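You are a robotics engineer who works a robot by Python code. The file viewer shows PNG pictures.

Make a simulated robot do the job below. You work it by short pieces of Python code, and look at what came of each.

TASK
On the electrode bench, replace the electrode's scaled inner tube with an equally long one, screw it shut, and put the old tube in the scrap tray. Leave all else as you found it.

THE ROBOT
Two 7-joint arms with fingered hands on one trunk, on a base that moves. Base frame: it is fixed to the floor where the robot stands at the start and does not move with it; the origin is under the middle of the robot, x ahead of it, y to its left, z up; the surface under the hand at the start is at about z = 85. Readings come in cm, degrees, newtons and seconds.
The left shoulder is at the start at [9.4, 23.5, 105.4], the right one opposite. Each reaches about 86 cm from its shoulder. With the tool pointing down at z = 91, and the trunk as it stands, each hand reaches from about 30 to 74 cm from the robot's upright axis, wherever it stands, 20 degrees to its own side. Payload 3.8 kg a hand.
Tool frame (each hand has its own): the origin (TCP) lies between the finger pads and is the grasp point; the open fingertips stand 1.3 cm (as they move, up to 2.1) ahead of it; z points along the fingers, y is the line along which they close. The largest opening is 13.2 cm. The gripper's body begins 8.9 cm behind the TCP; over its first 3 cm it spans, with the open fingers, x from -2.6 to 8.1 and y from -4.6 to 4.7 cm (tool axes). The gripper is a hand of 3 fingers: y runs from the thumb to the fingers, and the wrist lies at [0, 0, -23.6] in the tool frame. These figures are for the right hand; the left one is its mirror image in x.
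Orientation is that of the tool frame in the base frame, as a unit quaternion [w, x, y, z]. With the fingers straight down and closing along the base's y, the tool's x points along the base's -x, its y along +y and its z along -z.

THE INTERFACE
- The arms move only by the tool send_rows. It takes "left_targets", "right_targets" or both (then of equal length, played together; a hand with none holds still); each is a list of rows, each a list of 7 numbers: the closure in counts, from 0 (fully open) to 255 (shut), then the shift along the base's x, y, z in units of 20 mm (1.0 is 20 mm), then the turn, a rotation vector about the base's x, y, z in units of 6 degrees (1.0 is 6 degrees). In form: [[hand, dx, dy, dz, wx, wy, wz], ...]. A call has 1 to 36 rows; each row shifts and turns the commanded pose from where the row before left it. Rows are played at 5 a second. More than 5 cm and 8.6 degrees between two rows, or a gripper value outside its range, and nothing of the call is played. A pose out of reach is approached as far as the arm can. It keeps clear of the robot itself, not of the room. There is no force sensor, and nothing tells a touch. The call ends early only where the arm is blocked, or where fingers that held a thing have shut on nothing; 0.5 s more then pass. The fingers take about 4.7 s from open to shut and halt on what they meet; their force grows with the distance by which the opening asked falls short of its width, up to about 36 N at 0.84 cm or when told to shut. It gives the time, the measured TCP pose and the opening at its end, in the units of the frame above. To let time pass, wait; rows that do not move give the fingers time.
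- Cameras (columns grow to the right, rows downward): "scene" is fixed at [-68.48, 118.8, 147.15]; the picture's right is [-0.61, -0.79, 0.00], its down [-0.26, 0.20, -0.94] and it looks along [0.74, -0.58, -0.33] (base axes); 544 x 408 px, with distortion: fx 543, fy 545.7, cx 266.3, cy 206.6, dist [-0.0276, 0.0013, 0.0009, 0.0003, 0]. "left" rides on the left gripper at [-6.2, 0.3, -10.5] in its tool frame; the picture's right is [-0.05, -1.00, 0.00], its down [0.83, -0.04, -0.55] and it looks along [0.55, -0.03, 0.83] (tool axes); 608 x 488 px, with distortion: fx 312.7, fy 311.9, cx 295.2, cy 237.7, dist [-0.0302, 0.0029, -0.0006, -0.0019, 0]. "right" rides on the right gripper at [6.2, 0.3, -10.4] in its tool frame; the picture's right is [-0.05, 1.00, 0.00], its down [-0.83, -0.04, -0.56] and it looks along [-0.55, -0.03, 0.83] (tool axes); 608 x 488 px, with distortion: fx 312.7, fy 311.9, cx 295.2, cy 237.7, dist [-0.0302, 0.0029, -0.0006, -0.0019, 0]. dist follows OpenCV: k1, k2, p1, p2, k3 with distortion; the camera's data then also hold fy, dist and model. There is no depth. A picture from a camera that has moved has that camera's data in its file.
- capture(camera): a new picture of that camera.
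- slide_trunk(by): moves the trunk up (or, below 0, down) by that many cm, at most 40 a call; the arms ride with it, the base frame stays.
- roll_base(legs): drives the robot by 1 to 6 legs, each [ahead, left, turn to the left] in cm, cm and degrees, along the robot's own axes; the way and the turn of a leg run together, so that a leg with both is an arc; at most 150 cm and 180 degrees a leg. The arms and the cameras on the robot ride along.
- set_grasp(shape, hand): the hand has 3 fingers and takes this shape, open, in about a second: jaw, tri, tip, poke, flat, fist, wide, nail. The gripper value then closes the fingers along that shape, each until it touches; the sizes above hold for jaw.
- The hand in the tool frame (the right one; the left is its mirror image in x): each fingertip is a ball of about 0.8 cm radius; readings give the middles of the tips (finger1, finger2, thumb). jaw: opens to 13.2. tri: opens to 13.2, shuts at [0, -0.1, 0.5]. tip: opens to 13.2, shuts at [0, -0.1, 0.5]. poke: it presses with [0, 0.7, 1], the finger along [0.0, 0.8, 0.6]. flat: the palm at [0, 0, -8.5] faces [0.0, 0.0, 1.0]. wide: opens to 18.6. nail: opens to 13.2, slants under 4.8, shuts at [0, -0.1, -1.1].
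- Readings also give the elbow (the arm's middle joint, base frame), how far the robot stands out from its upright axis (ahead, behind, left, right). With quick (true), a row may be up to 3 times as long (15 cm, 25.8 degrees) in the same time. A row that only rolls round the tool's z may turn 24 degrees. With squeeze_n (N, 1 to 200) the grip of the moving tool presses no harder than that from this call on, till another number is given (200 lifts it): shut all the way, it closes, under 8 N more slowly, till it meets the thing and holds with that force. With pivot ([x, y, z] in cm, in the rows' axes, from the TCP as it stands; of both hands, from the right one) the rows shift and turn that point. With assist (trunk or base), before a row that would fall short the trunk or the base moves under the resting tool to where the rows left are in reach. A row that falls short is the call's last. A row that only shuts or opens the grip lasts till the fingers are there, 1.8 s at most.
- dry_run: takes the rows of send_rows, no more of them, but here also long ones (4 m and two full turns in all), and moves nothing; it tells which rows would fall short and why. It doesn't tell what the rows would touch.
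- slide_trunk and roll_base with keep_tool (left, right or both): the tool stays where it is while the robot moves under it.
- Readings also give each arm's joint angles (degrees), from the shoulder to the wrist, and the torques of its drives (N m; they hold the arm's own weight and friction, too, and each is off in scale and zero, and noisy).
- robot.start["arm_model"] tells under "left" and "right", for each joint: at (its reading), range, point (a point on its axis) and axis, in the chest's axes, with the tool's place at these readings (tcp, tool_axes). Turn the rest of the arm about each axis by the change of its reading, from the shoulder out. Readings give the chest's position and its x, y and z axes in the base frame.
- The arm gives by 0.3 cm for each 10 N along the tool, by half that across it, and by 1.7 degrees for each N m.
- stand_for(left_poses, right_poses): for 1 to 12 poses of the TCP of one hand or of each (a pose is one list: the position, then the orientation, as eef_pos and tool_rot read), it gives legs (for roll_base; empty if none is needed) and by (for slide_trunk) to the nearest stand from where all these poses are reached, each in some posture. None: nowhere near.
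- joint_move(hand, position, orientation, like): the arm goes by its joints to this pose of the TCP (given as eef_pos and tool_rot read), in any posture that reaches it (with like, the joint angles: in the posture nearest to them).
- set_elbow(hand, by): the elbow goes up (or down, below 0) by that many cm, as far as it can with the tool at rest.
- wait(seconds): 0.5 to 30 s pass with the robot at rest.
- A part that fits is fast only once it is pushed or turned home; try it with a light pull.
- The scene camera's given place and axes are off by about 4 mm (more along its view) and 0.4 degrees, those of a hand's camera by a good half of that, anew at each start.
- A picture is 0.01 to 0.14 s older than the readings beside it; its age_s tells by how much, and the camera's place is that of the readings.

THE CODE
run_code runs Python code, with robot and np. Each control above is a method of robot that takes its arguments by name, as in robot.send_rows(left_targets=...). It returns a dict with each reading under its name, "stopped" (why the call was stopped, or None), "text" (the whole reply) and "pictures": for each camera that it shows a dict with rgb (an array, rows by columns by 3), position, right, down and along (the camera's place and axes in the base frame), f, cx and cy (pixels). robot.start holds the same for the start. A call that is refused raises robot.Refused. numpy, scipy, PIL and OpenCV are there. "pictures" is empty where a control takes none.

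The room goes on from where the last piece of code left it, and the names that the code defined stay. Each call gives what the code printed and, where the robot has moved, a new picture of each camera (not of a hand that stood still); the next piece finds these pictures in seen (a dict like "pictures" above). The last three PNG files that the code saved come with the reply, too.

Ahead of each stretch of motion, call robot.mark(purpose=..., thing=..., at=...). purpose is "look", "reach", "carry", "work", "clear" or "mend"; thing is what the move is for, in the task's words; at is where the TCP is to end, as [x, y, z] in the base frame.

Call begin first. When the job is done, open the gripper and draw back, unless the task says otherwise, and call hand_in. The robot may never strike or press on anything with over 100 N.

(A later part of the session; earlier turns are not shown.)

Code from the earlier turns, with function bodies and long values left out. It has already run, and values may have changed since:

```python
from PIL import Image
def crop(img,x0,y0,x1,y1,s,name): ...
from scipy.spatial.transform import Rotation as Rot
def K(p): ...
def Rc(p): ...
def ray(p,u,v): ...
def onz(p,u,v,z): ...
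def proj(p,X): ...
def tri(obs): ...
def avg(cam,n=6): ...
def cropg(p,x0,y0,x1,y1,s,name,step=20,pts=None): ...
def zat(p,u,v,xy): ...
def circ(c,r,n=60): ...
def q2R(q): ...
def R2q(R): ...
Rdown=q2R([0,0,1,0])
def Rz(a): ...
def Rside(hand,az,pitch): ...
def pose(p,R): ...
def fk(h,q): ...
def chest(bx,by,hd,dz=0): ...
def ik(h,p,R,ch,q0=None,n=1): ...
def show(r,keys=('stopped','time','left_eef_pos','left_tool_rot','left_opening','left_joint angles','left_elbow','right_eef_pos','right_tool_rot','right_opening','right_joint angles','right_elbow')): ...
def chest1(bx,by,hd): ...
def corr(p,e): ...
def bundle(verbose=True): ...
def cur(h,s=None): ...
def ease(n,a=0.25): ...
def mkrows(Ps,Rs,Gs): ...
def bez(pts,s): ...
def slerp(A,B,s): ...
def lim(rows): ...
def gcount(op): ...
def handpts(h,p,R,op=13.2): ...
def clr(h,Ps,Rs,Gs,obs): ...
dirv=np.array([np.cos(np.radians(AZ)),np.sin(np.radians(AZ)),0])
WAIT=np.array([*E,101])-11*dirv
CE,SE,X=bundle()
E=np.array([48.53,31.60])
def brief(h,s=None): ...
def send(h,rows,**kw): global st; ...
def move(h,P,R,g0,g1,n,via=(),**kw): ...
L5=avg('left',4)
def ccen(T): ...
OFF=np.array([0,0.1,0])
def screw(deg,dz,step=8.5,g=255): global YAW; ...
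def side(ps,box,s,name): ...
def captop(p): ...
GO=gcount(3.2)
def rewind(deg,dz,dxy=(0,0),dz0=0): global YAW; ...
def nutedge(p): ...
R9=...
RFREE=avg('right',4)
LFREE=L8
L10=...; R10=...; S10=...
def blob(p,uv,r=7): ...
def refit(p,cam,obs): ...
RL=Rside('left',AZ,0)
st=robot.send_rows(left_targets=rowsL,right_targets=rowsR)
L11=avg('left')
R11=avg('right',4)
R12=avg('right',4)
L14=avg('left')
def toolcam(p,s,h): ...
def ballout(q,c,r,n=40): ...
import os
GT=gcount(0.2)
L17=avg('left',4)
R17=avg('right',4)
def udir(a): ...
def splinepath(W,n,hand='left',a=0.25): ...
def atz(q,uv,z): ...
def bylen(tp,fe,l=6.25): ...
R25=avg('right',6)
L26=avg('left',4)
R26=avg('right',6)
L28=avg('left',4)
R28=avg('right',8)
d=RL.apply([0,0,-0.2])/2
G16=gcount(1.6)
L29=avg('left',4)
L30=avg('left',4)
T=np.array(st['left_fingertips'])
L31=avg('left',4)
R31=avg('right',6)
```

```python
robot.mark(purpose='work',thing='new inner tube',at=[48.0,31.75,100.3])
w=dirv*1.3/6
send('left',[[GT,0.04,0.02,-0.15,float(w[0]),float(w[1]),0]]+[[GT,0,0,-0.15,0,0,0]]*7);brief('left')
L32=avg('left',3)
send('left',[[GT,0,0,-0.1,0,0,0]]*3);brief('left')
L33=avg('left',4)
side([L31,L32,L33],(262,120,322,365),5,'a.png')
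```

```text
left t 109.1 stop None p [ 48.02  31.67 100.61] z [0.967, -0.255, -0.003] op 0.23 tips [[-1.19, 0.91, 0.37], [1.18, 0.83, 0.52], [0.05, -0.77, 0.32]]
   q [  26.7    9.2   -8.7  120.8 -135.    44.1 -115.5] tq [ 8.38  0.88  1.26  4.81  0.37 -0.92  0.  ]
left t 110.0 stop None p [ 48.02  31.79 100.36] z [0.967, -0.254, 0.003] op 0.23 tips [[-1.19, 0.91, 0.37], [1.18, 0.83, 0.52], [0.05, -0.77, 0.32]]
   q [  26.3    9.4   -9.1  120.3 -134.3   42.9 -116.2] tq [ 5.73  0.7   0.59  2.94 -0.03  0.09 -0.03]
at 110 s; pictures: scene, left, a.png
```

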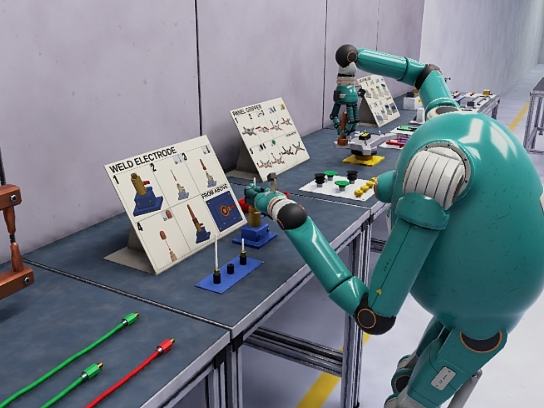

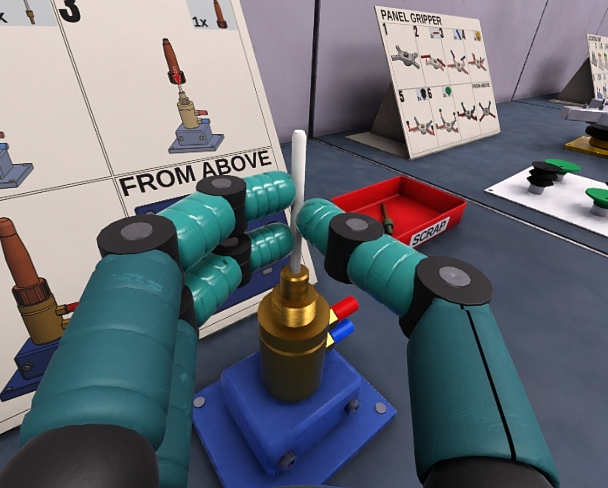

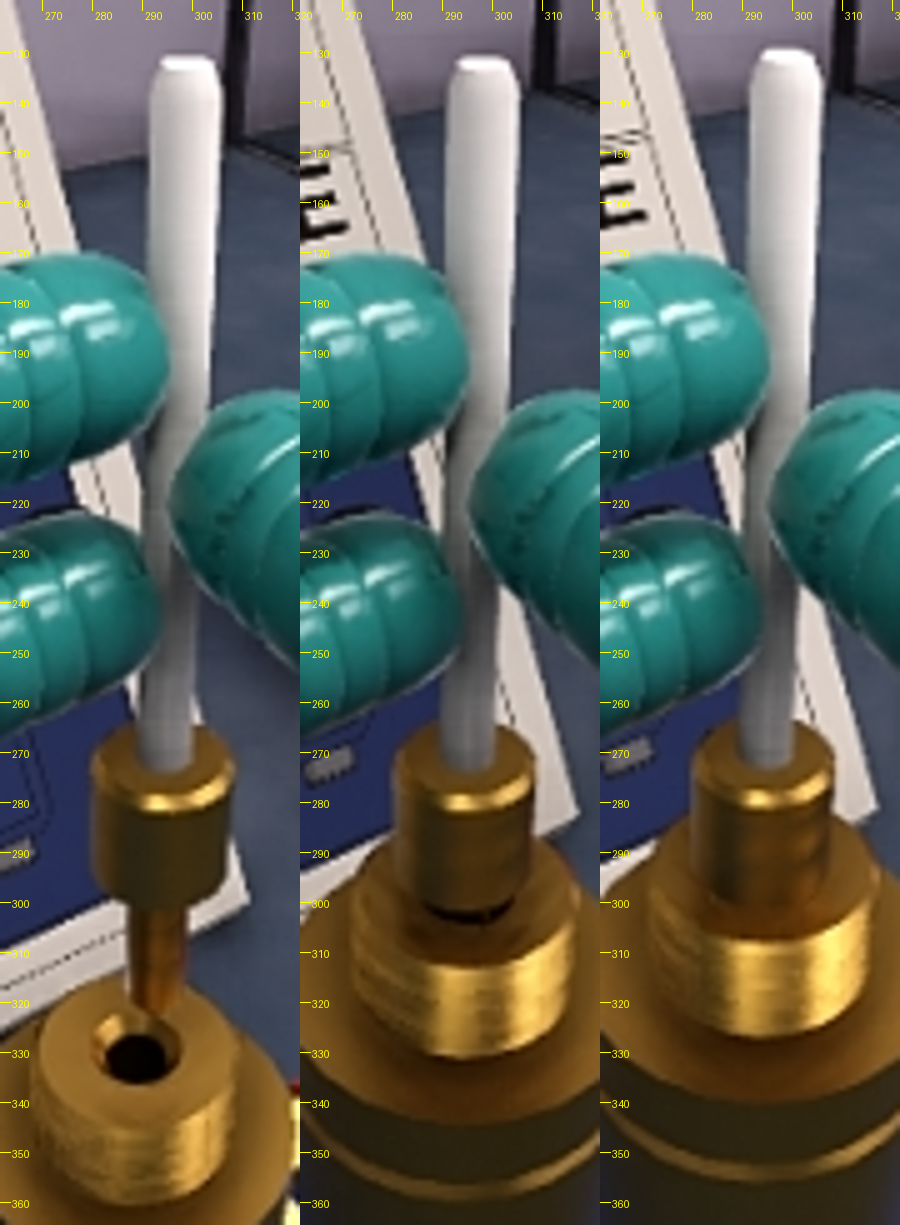

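```python
send('left',[[GT,0,0,-0.15,0,0,0],[GT,0,0,0,0,0,0],[GT,0,0,0.15,0,0,0],[gcount(2.4),0,0,0,0,0,0]]);brief('left')
L34=avg('left',4);R34=avg('right',6)
side([L11,L34],(255,120,330,345),5,'a.png');side([R9,RFREE,R34],(250,145,340,400),5,'b.png')
```

```text
left t 111.9 stop None p [ 48.09  31.71 100.09] z [0.967, -0.255, -0.003] op 2.48 tips [[-1.22, 1.85, 0.46], [1.18, 1.99, 0.51], [0.01, -2.08, 0.41]]
   q [  26.3    9.5   -9.2  120.1 -134.4   43.  -116.2] tq [ 8.51  0.23  1.53  4.88  0.33 -0.8  -0.01]
at 112 s; pictures: scene, left, a.png, b.png
```

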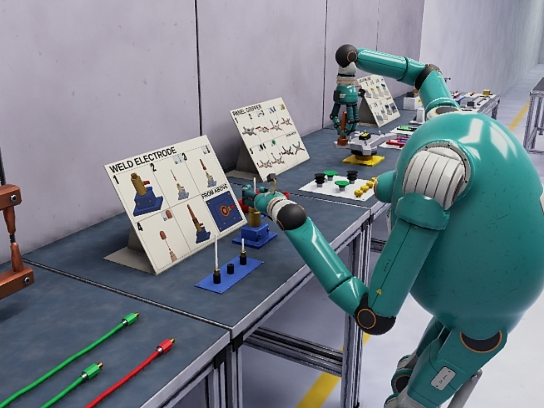

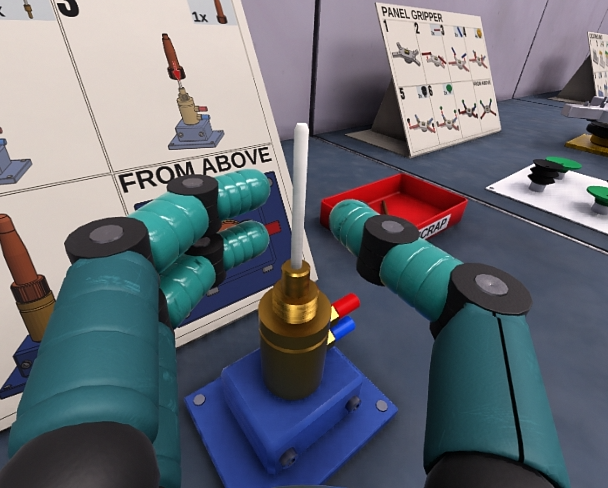

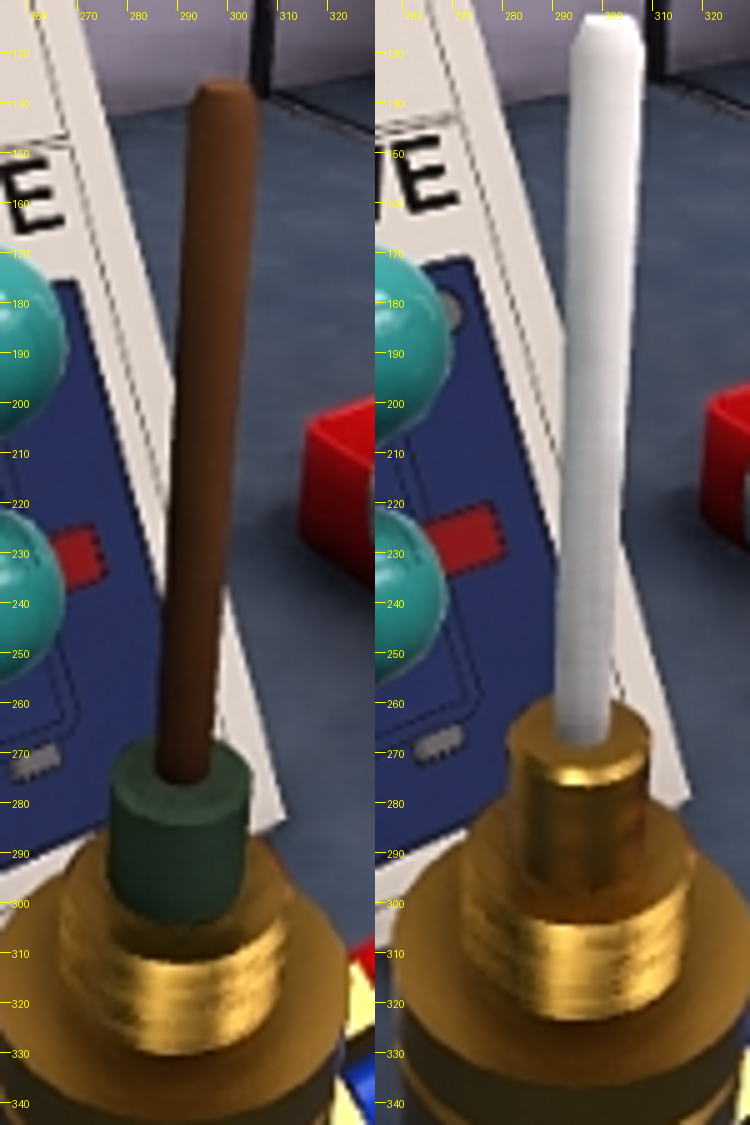

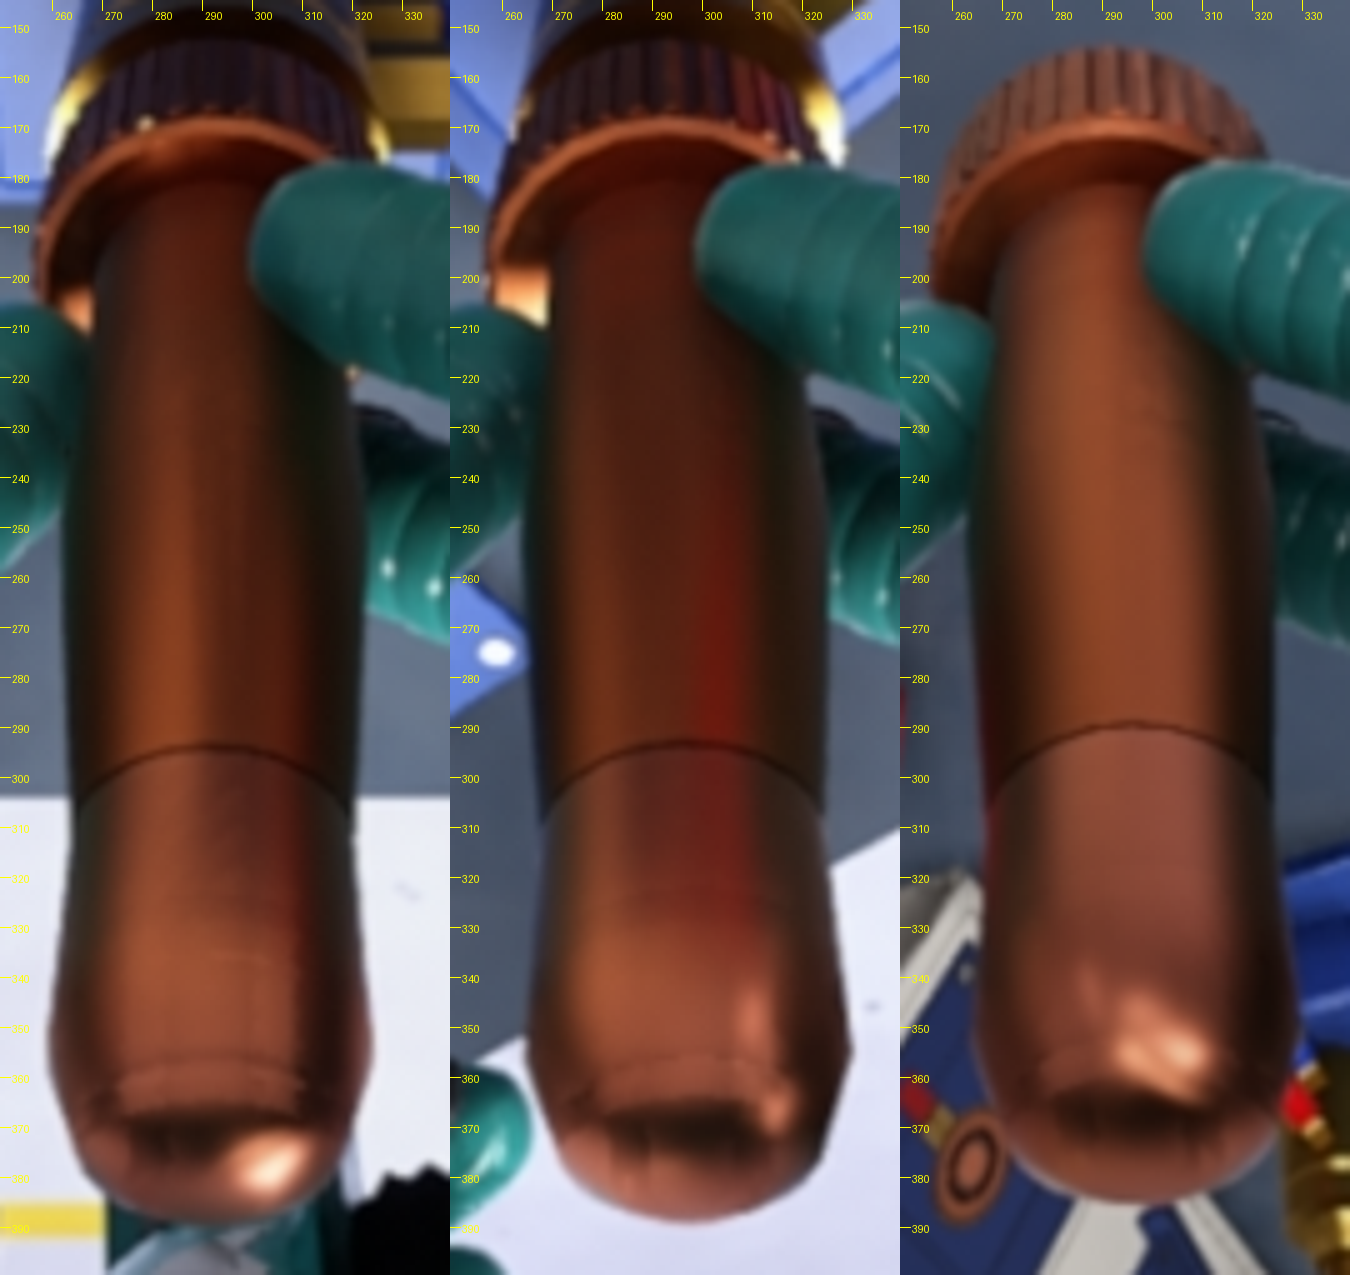

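```python
ax=np.array([-0.015,-0.006,1.]);ax/=np.linalg.norm(ax);RC=Rot.from_rotvec(np.cross(ax,[0,0,1]))
YAW=165;RH=Rz(YAW)*Rdown*RC;PH=np.array([*E,109.2])-RH.apply([0,0.05,0])
n=20;s=ease(n,0.3);p,R=cur('right')
Pr=[bez([p,[55,12,111.5],[PH[0]+0.5,PH[1]-2,112],PH],t) for t in s];Rr=[slerp(R,RH,t) for t in s]
rowsR=mkrows(Pr,Rr,[255]*(n+1))
p,R=cur('left');sl=np.r_[ease(10,0.35),np.ones(n-10)];G5=gcount(5)
rowsL=mkrows([bez([p,WAIT],t) for t in sl],[slerp(R,RL,t) for t in sl],[gcount(2.4+2.6*t) for t in sl])
t=robot.dry_run(left_targets=rowsL,right_targets=rowsR)['text'];print(lim(rowsR),t)
if t.startswith('every'):
    robot.mark(purpose='carry',thing='electrode shank',at=[48.55,31.65,100.0])
    st=robot.send_rows(left_targets=rowsL,right_targets=rowsR);brief('left');brief('right');print(PH)
    L35=avg('left');R35=avg('right');S35=avg('scene');ST35=st
    side([L10,L35],(250,0,340,250),5,'a.png');side([R10,R35],(245,90,345,400),4,'b.png');side([S10,S35],(235,125,275,225),10,'c.png')
```

```text
(np.float64(3.66), np.float64(4.95)) every row is in reach
left fingertips at the last pose, as now bent (base frame): [[38.8, 36.1, 102.2], [38.8, 36.2, 99.8], [37.6, 32.3, 100.9]]
right fingertips at the last pose, as now bent (base frame): [[49.3, 30.2, 109.0], [46.9, 30.9, 109.0], [48.8, 33.2, 109.1]]
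left t 116.3 stop None p [ 37.85  34.43 100.92] z [0.965, -0.261, 0.003] op 4.89 tips [[-1.22, 3.28, 0.46], [1.14, 3.29, 0.55], [-0.02, -3.41, 0.43]]
   q [  13.    18.    -1.9  135.2 -122.7   45.  -116. ] tq [ 5.41  2.99  1.8   4.44  0.33 -0.81  0.  ]
right t 116.3 stop None p [ 48.37  31.56 109.29] z [0.015, -0.008, -1.0] op 1.39 tips [[1.25, 1.06, 0.47], [-1.21, 1.02, 0.48], [0.06, -1.62, 0.23]]
   q [ 118.8   29.4  -70.8   63.   101.1 -102.1 -164.1] tq [19.86  7.07  6.73 -1.83  0.12  0.04 -0.19]
[ 48.54  31.65 109.2 ]
at 116 s; pictures: scene, right, left, a.png, b.png, c.png
```

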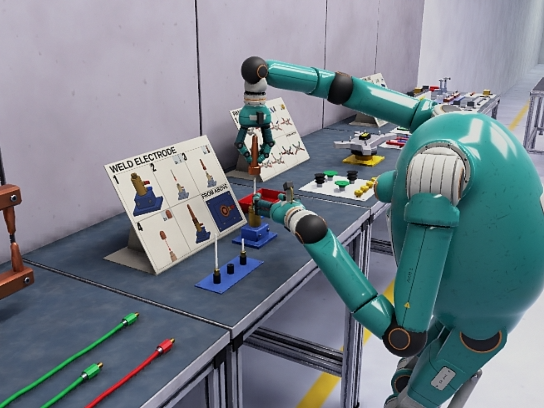

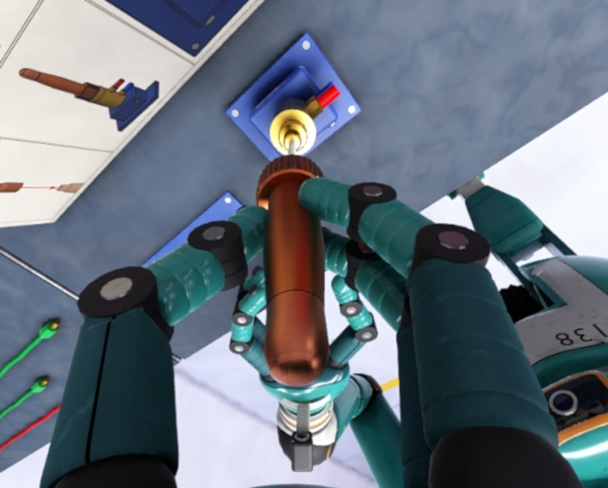

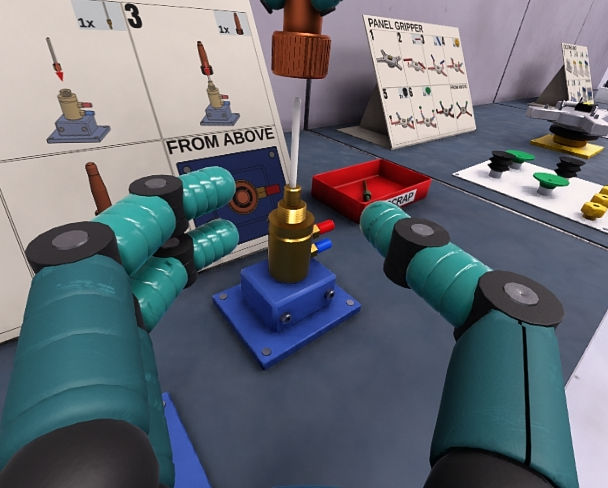

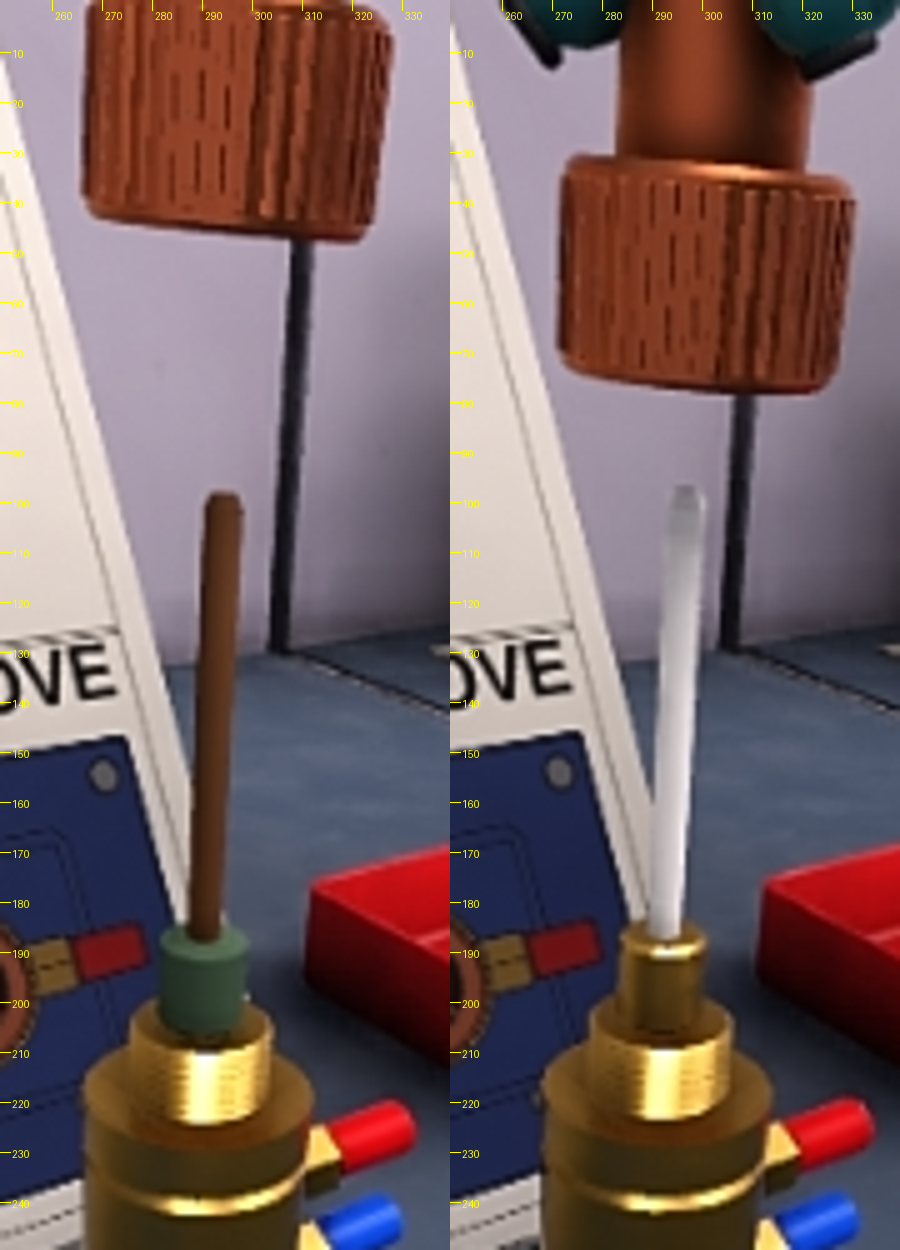

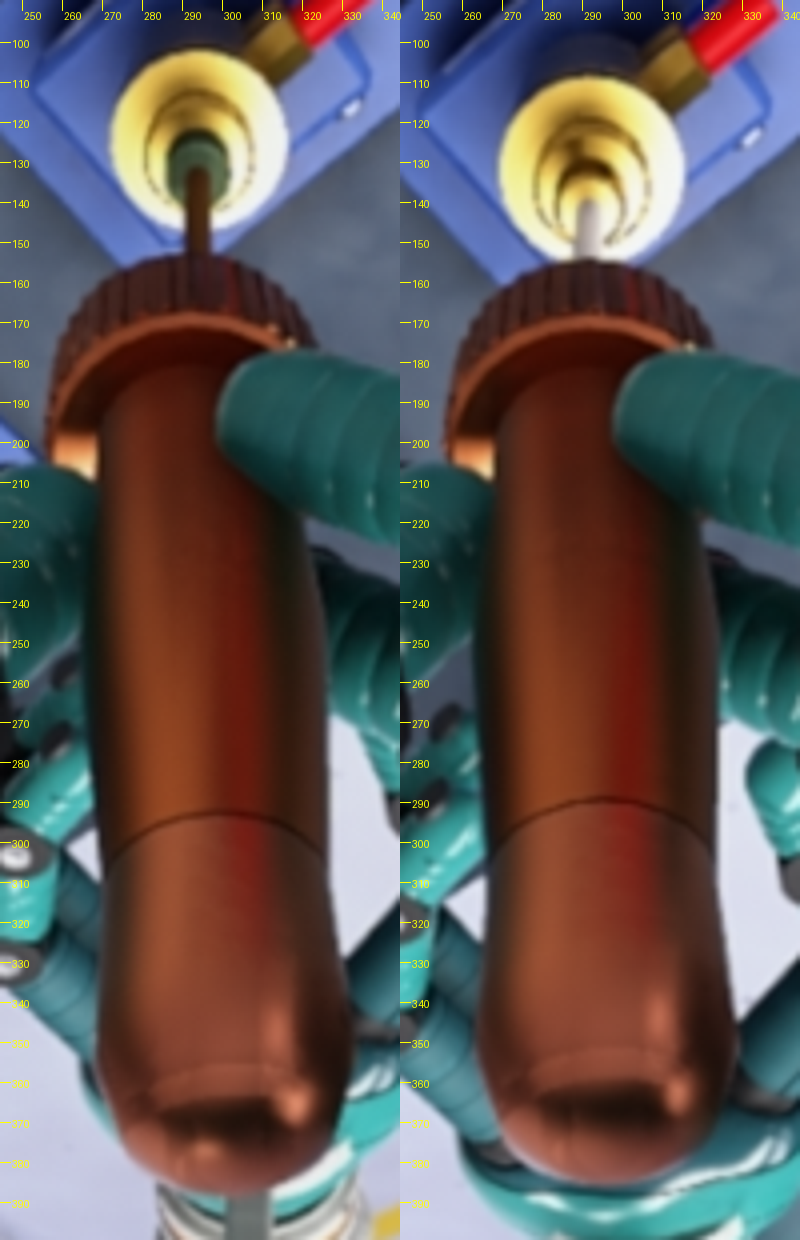

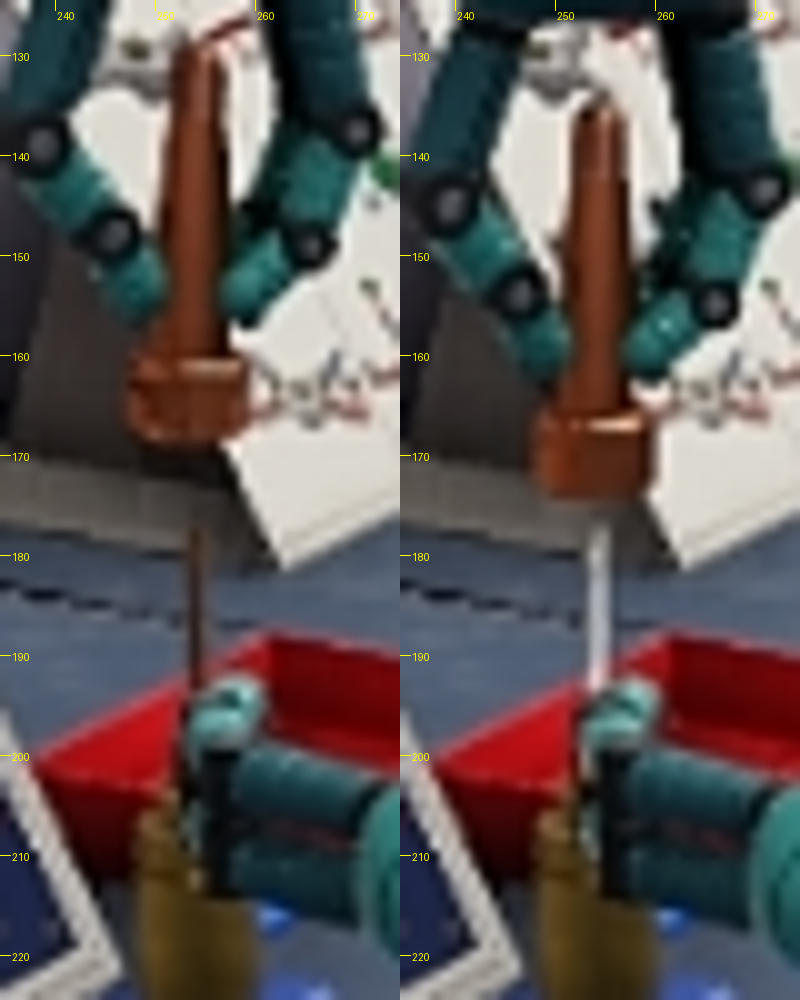

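```python
def rfit(Rx,names=('s1','s2','s3')):
    q=corr(Rx,CE['right']);o={}
    for n_ in names:
        uv=blob(Rx,proj(q,X[n_]),7);o[n_]=blob(Rx,uv,6)
    return refit(Rx,'right',o)
def campt(q,uv,depth):
    o,d=ray(q,*uv);return o+d*depth/np.dot(d,q['along'])
qf=rfit(RFREE);dep=np.dot(np.array([*E,98.2])-qf['position'],qf['along']);uvf=proj(qf,[*E,98.2]);print(dep,uvf)
print('after lift',campt(rfit(R10),uvf+[-0.5,0],dep));print('now',campt(rfit(R35),uvf+[-1,0.2],dep))
```

```text
refit [ 0.03 -0.04  0.14 -0.02  0.02  0.15] 6.7
14.321467588666039 [295.71 201.04]
refit [ 0.04 -0.04 -0.    0.15  0.16  0.03] 1.9
after lift [ 48.43  31.66 108.69]
refit [ 0.05 -0.04  0.04  0.1   0.17  0.09] 3.2
now [ 48.36  31.52 107.18]
at 116 s; pictures: none, as the robot has not moved
```

```python
s=ease(15,0.35);Ps=[np.array([0.14*min(1,t*8),0.03*min(1,t*8),-8.5*t]) for t in s]
send('right',mkrows(Ps,[RH]*16,[255]*16));brief('right')
L36=avg('left',4);R36=avg('right',4)
side([LFREE,L36],(250,25,335,260),5,'a.png');side([RFREE,R36],(245,110,345,400),4,'b.png')
print('now',campt(rfit(R36),uvf+[-1,0.2],dep),captop(L36))
```

```text
right t 119.6 stop None p [ 48.45  31.59 100.81] z [0.013, -0.008, -1.0] op 1.39 tips [[1.25, 1.06, 0.47], [-1.21, 1.02, 0.48], [0.06, -1.62, 0.23]]
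   q [ 111.    29.7  -73.7   69.6   96.8  -94.5 -161.2] tq [19.91  6.38  7.02 -1.6   0.03  0.05 -0.19]
refit [ 0.07 -0.08  0.04  0.18  0.21  0.08] 4.6
now [48.49 31.53 98.54] (np.float64(69.5), np.float64(105.41))
at 120 s; pictures: scene, right, a.png, b.png
```

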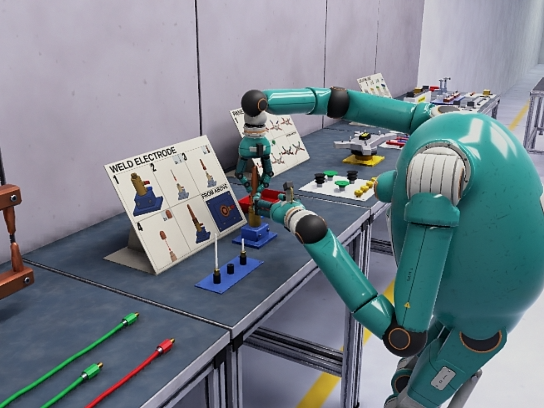

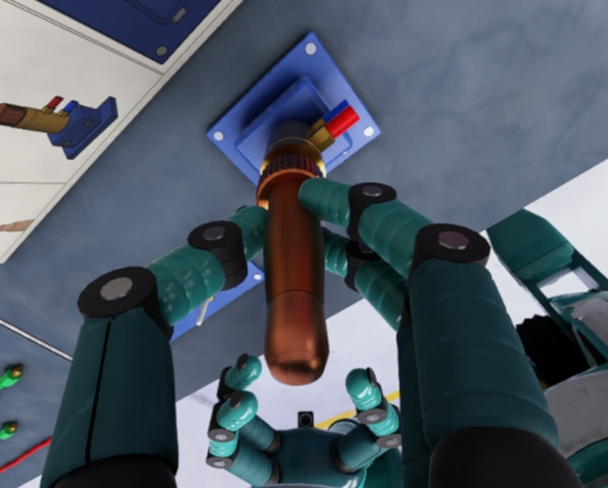

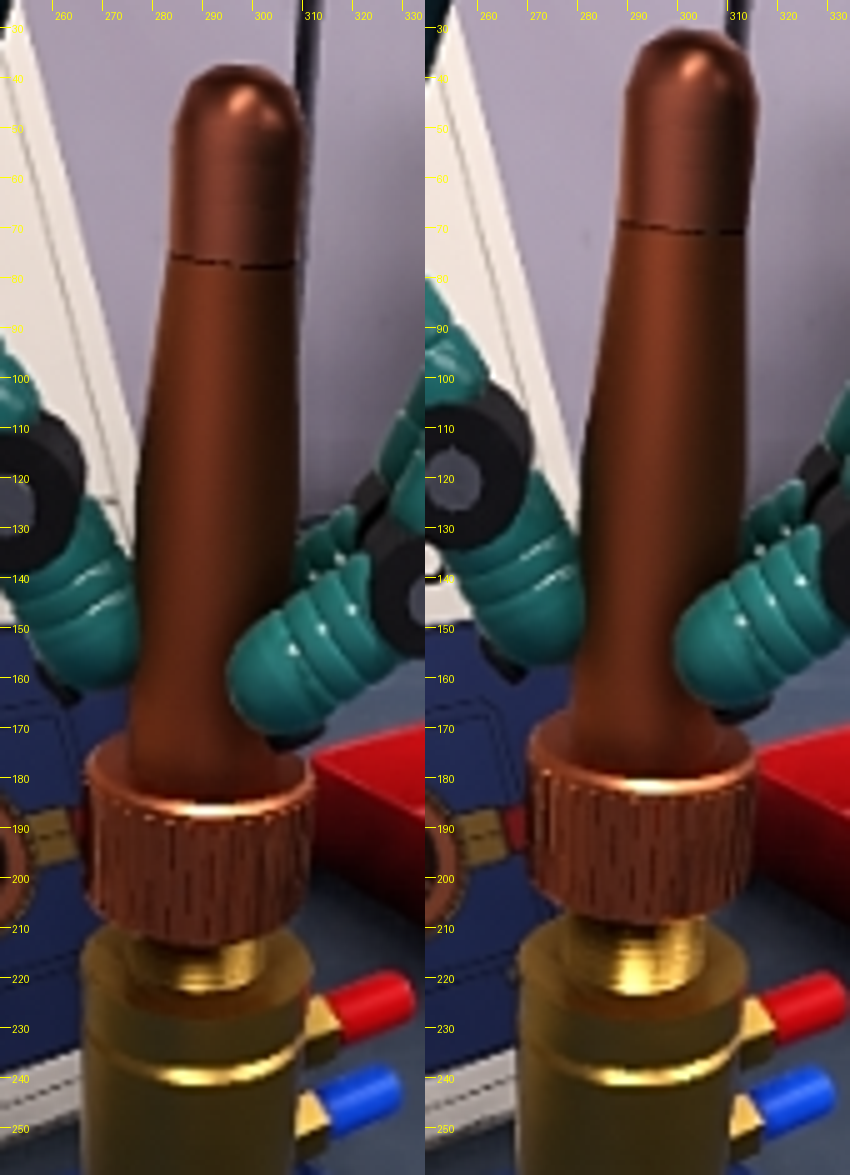

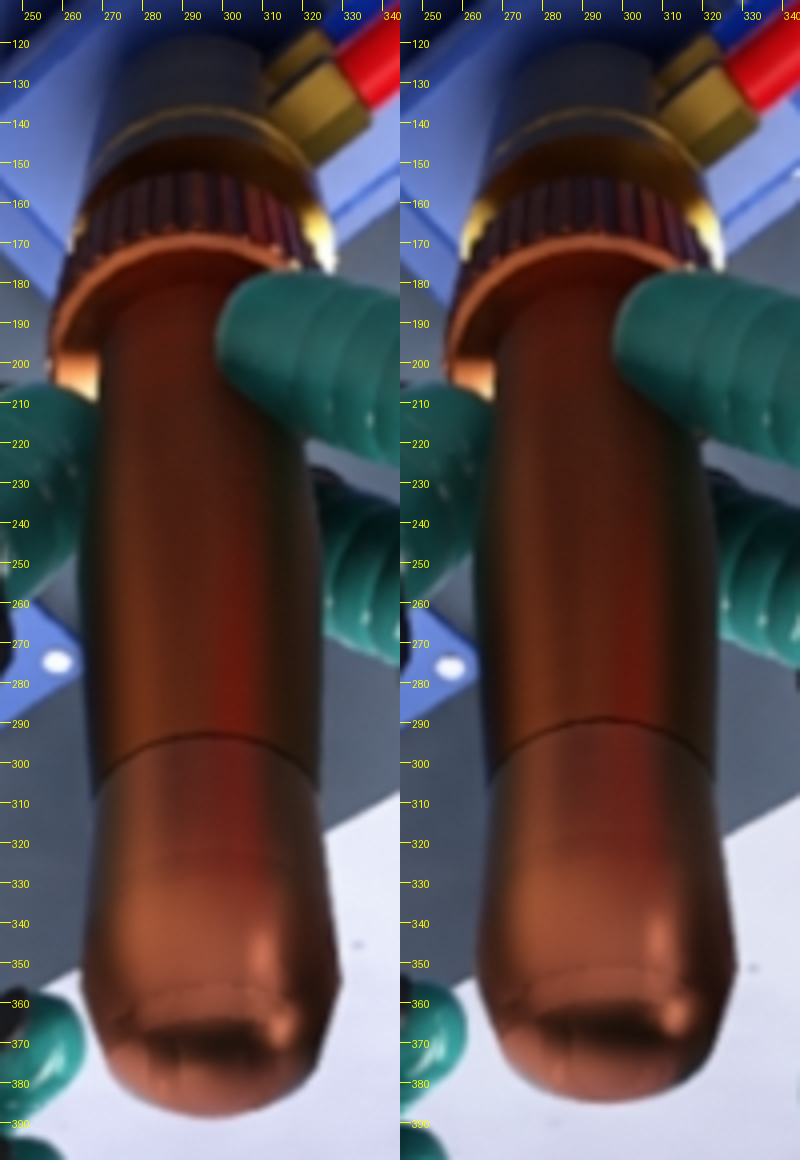

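```python
robot.mark(purpose='work',thing='electrode',at=[48.5,31.6,99.35])
send('right',[[255,0.02,0.03,-0.15,0,0,0]]+[[255,0,0,-0.13,0,0,0]]*3);brief('right')
L37=avg('left',3);a=nutedge(L37);print(a,round(a[1]-a[0],2),'shut was',round(nutedge(L5)[1]-nutedge(L5)[0],2))
if a[1]-a[0]<49:
    screw(-320,-0.15,step=15)
L38=avg('left',3);b=nutedge(L38);print(b,round(b[1]-b[0],2))
side([L37,L38],(250,150,335,260),8,'a.png')
```

```text
right t 120.5 stop None p [ 48.35  31.57 100.05] z [0.015, -0.008, -1.0] op 1.4 tips [[1.25, 1.06, 0.47], [-1.21, 1.02, 0.48], [0.06, -1.62, 0.23]]
   q [ 110.2   29.5  -73.9   69.9   96.2  -93.9 -161.1] tq [17.93  6.46  5.65 -1.86 -0.27  0.04 -0.21]
(193.23, 240.29) 47.06 shut was 39.07
right t 125.4 stop None p [ 48.47  31.74 100.  ] z [0.019, 0.006, -1.0] op 1.4 tips [[1.21, 0.96, 0.44], [-1.21, 1.02, 0.48], [0.06, -1.62, 0.23]]
   q [122.3  31.2 -95.6  71.  113.8 -79.7 156.2] tq [16.57  5.75  4.02 -2.65  0.25 -0.23 -0.11]
   YAW -155 err [ 0.36 -1.09 -0.18] axis [ 48.51  31.65 100.  ] cc (array([-0.03, -0.04]), np.float64(1.5866785785294528))
(194.56, 240.08) 45.52
at 125 s; pictures: scene, right, left, a.png
```

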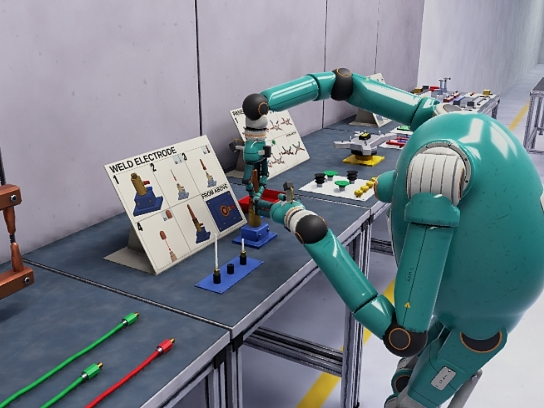

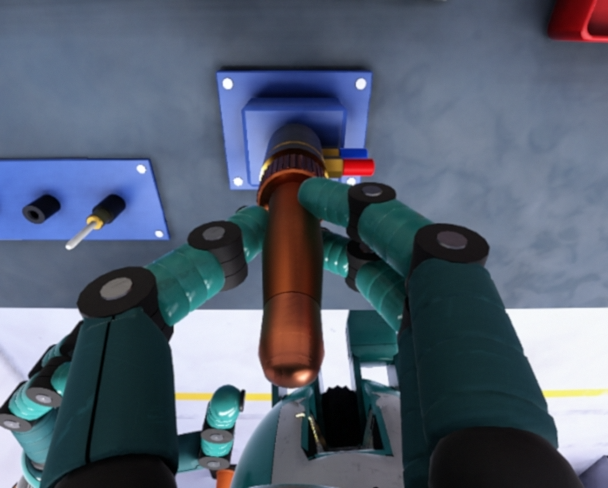

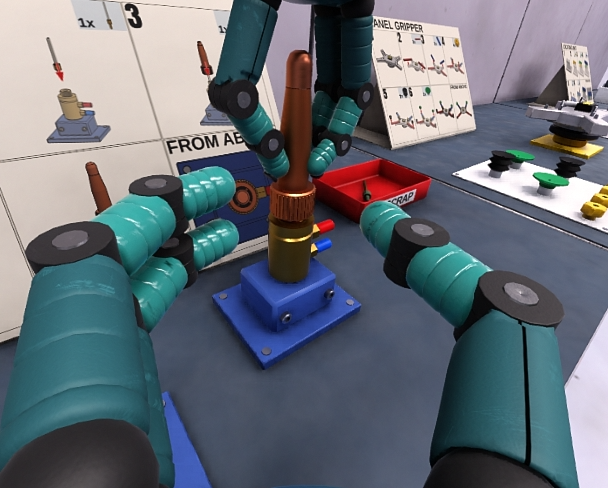

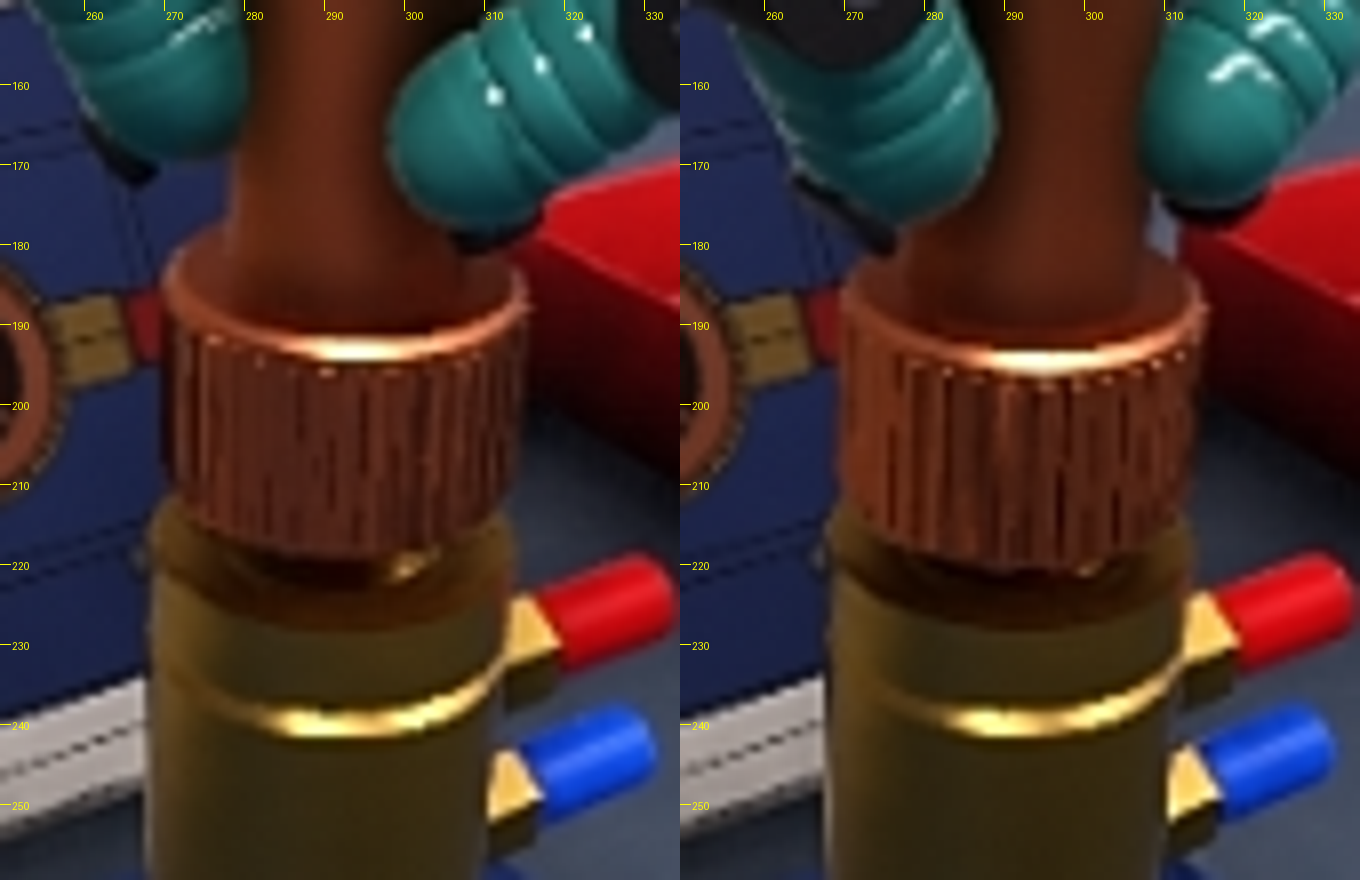

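```python
def rewind(deg,dz,dxy=(0,0),dz0=0,tilt=None):
    global YAW
    n=int(np.ceil(abs(deg)/23));s=np.linspace(0,1,n+1)
    C=Rot.identity() if tilt is None else tilt
    Rs=[Rz(YAW+deg*t)*Rdown*slerp(C,Rot.identity(),t) for t in s];Ps=[np.array([*dxy,dz])*t-R.apply(OFF) for t,R in zip(s,Rs)]
    rows=([[255,0,0,dz0/2,0,0,0]] if dz0 else [])+[[GO,0,0,0,0,0,0]]+mkrows(Ps,Rs,[GO]*(n+1))+[[GO,0,0,0,0,0,0],[255,0,0,0,0,0,0]]
    send('right',rows,quick=True);YAW+=deg;brief('right')
    p,R=cur('right');print('   YAW',YAW,'err',np.degrees((R*(Rz(YAW)*Rdown).inv()).as_rotvec()),'axis',p+R.apply(OFF),ccen(st['right_fingertips']))
def gap():
    global LG
    LG=avg('left',4);a=nutedge(LG);print('   gap',round(a[1]-a[0],2),captop(LG));return a[1]-a[0]
for k in range(3):
    if k==0: rewind(320,0,(0.05,0),dz0=0.25,tilt=RC)
    else: rewind(320,0)
    g0=gap()
    if st['stopped'] or not 1.1<st['right_opening']<1.8: break
    screw(-320,-0.135,step=18);g1=gap()
    if st['stopped'] or not 1.2<g0-g1<2.5: break
side([L5,LG],(250,150,335,260),8,'a.png')
```

```text
right t 131.4 stop None p [48.61 31.74 99.76] z [0.001, 0.006, -1.0] op 1.29 tips [[1.15, 0.94, 0.42], [-1.21, 1.21, 0.51], [0.0, -1.65, 0.25]]
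   q [ 109.7   29.9  -73.5   69.9   96.5  -93.2 -161.2] tq [19.53  6.52  6.6  -1.51  0.17 -0.4  -0.2 ]
   YAW 165 err [ 0.34 -0.04 -0.17] axis [48.58 31.64 99.76] (array([-0.16, -0.03]), np.float64(1.6273106656749745))
   gap 45.43 (np.float64(50.2), np.float64(106.431))
right t 135.5 stop None p [48.58 31.75 99.72] z [-0.0, 0.01, -1.0] op 1.28 tips [[1.15, 0.94, 0.42], [-1.21, 1.21, 0.51], [-0.03, -1.53, 0.24]]
   q [121.2  31.3 -94.1  70.3 113.4 -80.4 155.7] tq [19.09  7.97  5.09 -2.5   0.15 -0.88 -0.11]
   YAW -155 err [ 0.58  0.01 -0.29] axis [48.62 31.66 99.72] cc (array([-0.15,  0.04]), np.float64(1.5776752809702426))
   gap 43.55 (np.float64(52.28), np.float64(106.324))
right t 141.1 stop None p [48.63 31.75 99.71] z [0.003, 0.004, -1.0] op 1.2 tips [[1.21, 1.09, 0.51], [-1.23, 1.36, 0.46], [-0.03, -1.53, 0.24]]
   q [ 109.6   29.7  -73.7   69.8   96.5  -93.  -161.4] tq [19.23  6.45  6.25 -1.31  0.39 -0.75 -0.23]
   YAW 165 err [ 0.21 -0.14 -0.06] axis [48.6  31.65 99.71] (array([-0.13,  0.12]), np.float64(1.6548997161696835))
   gap 43.66 (np.float64(52.71), np.float64(106.301))
right t 145.1 stop None p [48.44 31.81 99.4 ] z [0.001, 0.004, -1.0] op 1.21 tips [[1.21, 1.09, 0.51], [-1.23, 1.36, 0.46], [-0.01, -1.39, 0.31]]
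   q [120.9  30.9 -93.8  70.  113.  -80.7 155.8] tq [18.96  7.44  4.96 -2.96  0.15 -0.97 -0.09]
   YAW -155 err [ 0.25 -0.06 -0.18] axis [48.48 31.72 99.4 ] cc (array([-0.12,  0.21]), np.float64(1.599556254226731))
   gap 41.89 (np.float64(55.03), np.float64(106.181))
right t 151.1 stop None p [48.58 31.64 99.51] z [0.001, 0.004, -1.0] op 1.53 tips [[1.18, 1.04, 0.43], [-1.23, 1.27, 0.39], [-0.03, -1.63, 0.29]]
   q [ 109.6   29.8  -73.9   69.9   96.5  -92.9 -161.1] tq [20.    6.35  6.84 -1.45  0.12 -0.14 -0.22]
   YAW 165 err [ 0.23 -0.03 -0.17] axis [48.55 31.54 99.51] (array([-0.13,  0.03]), np.float64(1.6589364097244768))
   gap 41.83 (np.float64(55.32), np.float64(106.165))
right t 155.4 stop None p [48.46 31.69 99.3 ] z [0.003, 0.007, -1.0] op 1.48 tips [[1.18, 1.04, 0.43], [-1.12, 1.21, 0.37], [0.01, -1.48, 0.29]]
   q [120.2  31.1 -93.4  70.4 112.4 -80.5 156.2] tq [19.63  8.55  5.39 -2.47  0.21 -1.05 -0.11]
   YAW -155 err [ 0.39 -0.15 -0.29] axis [48.5 31.6 99.3] cc (array([-0.05,  0.08]), np.float64(1.5592984613035432))
   gap 40.33 (np.float64(57.45), np.float64(106.054))
at 155 s; pictures: scene, right, left, a.png
```

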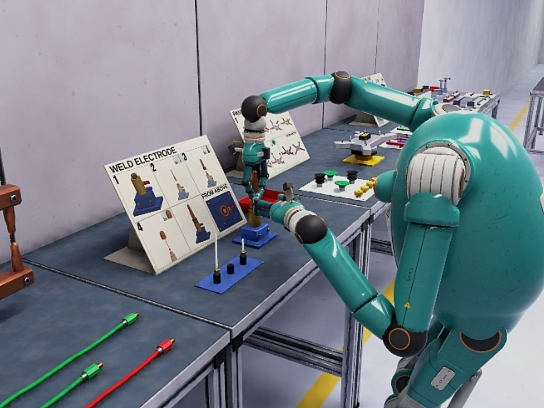

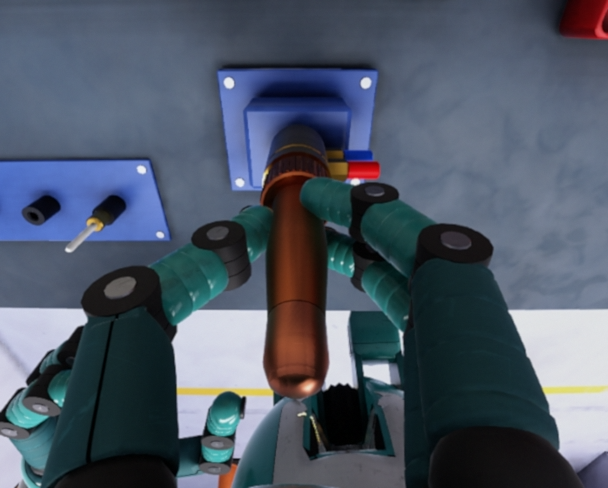

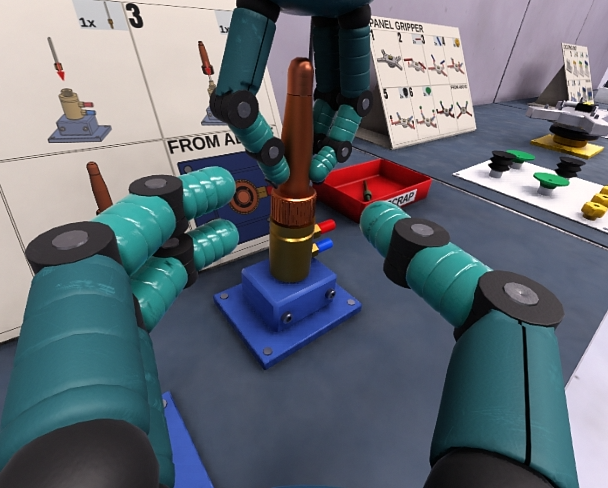

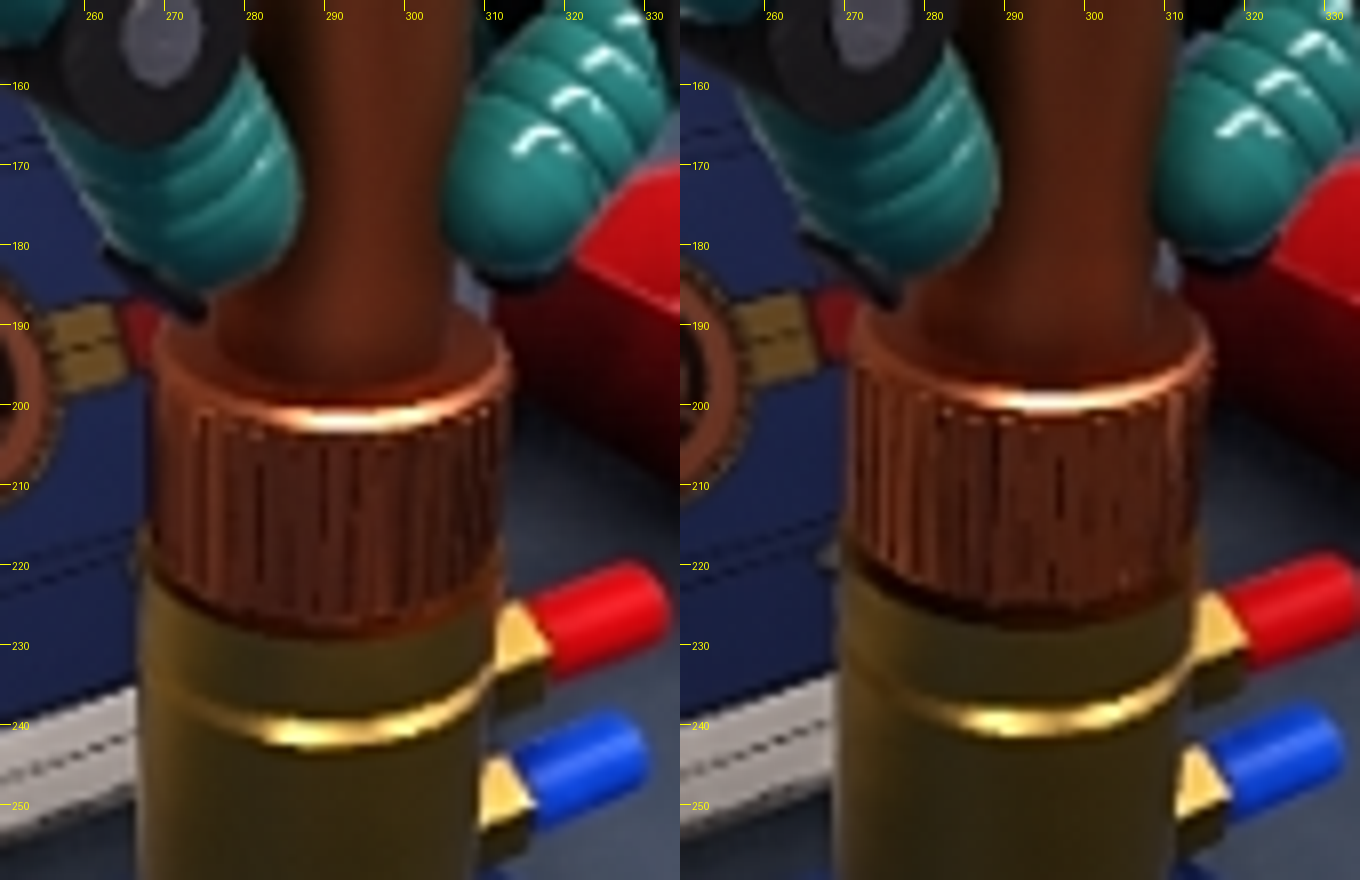

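```python
rewind(320,0.05,(-0.03,0));g0=gap()
if not st['stopped'] and 1.1<st['right_opening']<1.8:
    screw(-150,-0.06,step=15);gap()
    while YAW>-135:
        p,R=cur('right');e=np.degrees((R*(Rz(YAW)*Rdown).inv()).as_rotvec())[2]
        if st['stopped'] or e>0.7 or abs(st['right_joint torques'][6]+0.17)>0.3: break
        screw(-25,-0.01);gap()
side([L5,LG],(250,150,335,260),8,'a.png')
```

```text
right t 160.9 stop None p [48.58 31.63 99.29] z [-0.002, 0.002, -1.0] op 1.38 tips [[1.16, 1.19, 0.53], [-1.12, 1.21, 0.37], [0.0, -1.58, 0.36]]
   q [ 108.9   29.5  -73.1   69.9   95.7  -93.2 -161.3] tq [19.4   6.2   6.52 -1.37  0.25 -0.37 -0.23]
   YAW 165 err [ 0.13  0.1  -0.06] axis [48.55 31.53 99.29] (array([0.01, 0.04]), np.float64(1.623789939048244))
   gap 40.37 (np.float64(57.5), np.float64(106.052))
right t 163.4 stop None p [48.4  31.53 99.11] z [-0.004, -0.002, -1.0] op 1.34 tips [[1.21, 1.16, 0.52], [-1.12, 1.21, 0.37], [0.07, -1.48, 0.3]]
   q [113.2  30.7 -81.   70.1 102.3 -88.6 -11.8] tq [19.62  8.06  5.56 -2.85 -0.32 -0.52 -0.03]
   YAW 15 err [-0.14  0.21 -0.18] axis [48.37 31.63 99.11] cc (array([0.02, 0.11]), np.float64(1.5876516597171682))
   gap 39.53 (np.float64(58.95), np.float64(105.975))
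right t 164.3 stop None p [48.44 31.5  99.18] z [-0.002, 0.002, -1.0] op 1.34 tips [[1.21, 1.16, 0.52], [-1.23, 1.35, 0.49], [0.07, -1.48, 0.3]]
   q [113.4  31.  -81.2  70.7 102.6 -88.2  12.7] tq [20.54  9.78  5.79 -3.33 -0.75 -0.64  0.19]
   YAW -10 err [0.12 0.1  0.6 ] axis [48.46 31.6  99.18] cc (array([-0.1 ,  0.16]), np.float64(1.645919884917906))
   gap 39.51 (np.float64(59.04), np.float64(105.97))
at 164 s; pictures: scene, right, left, a.png
```

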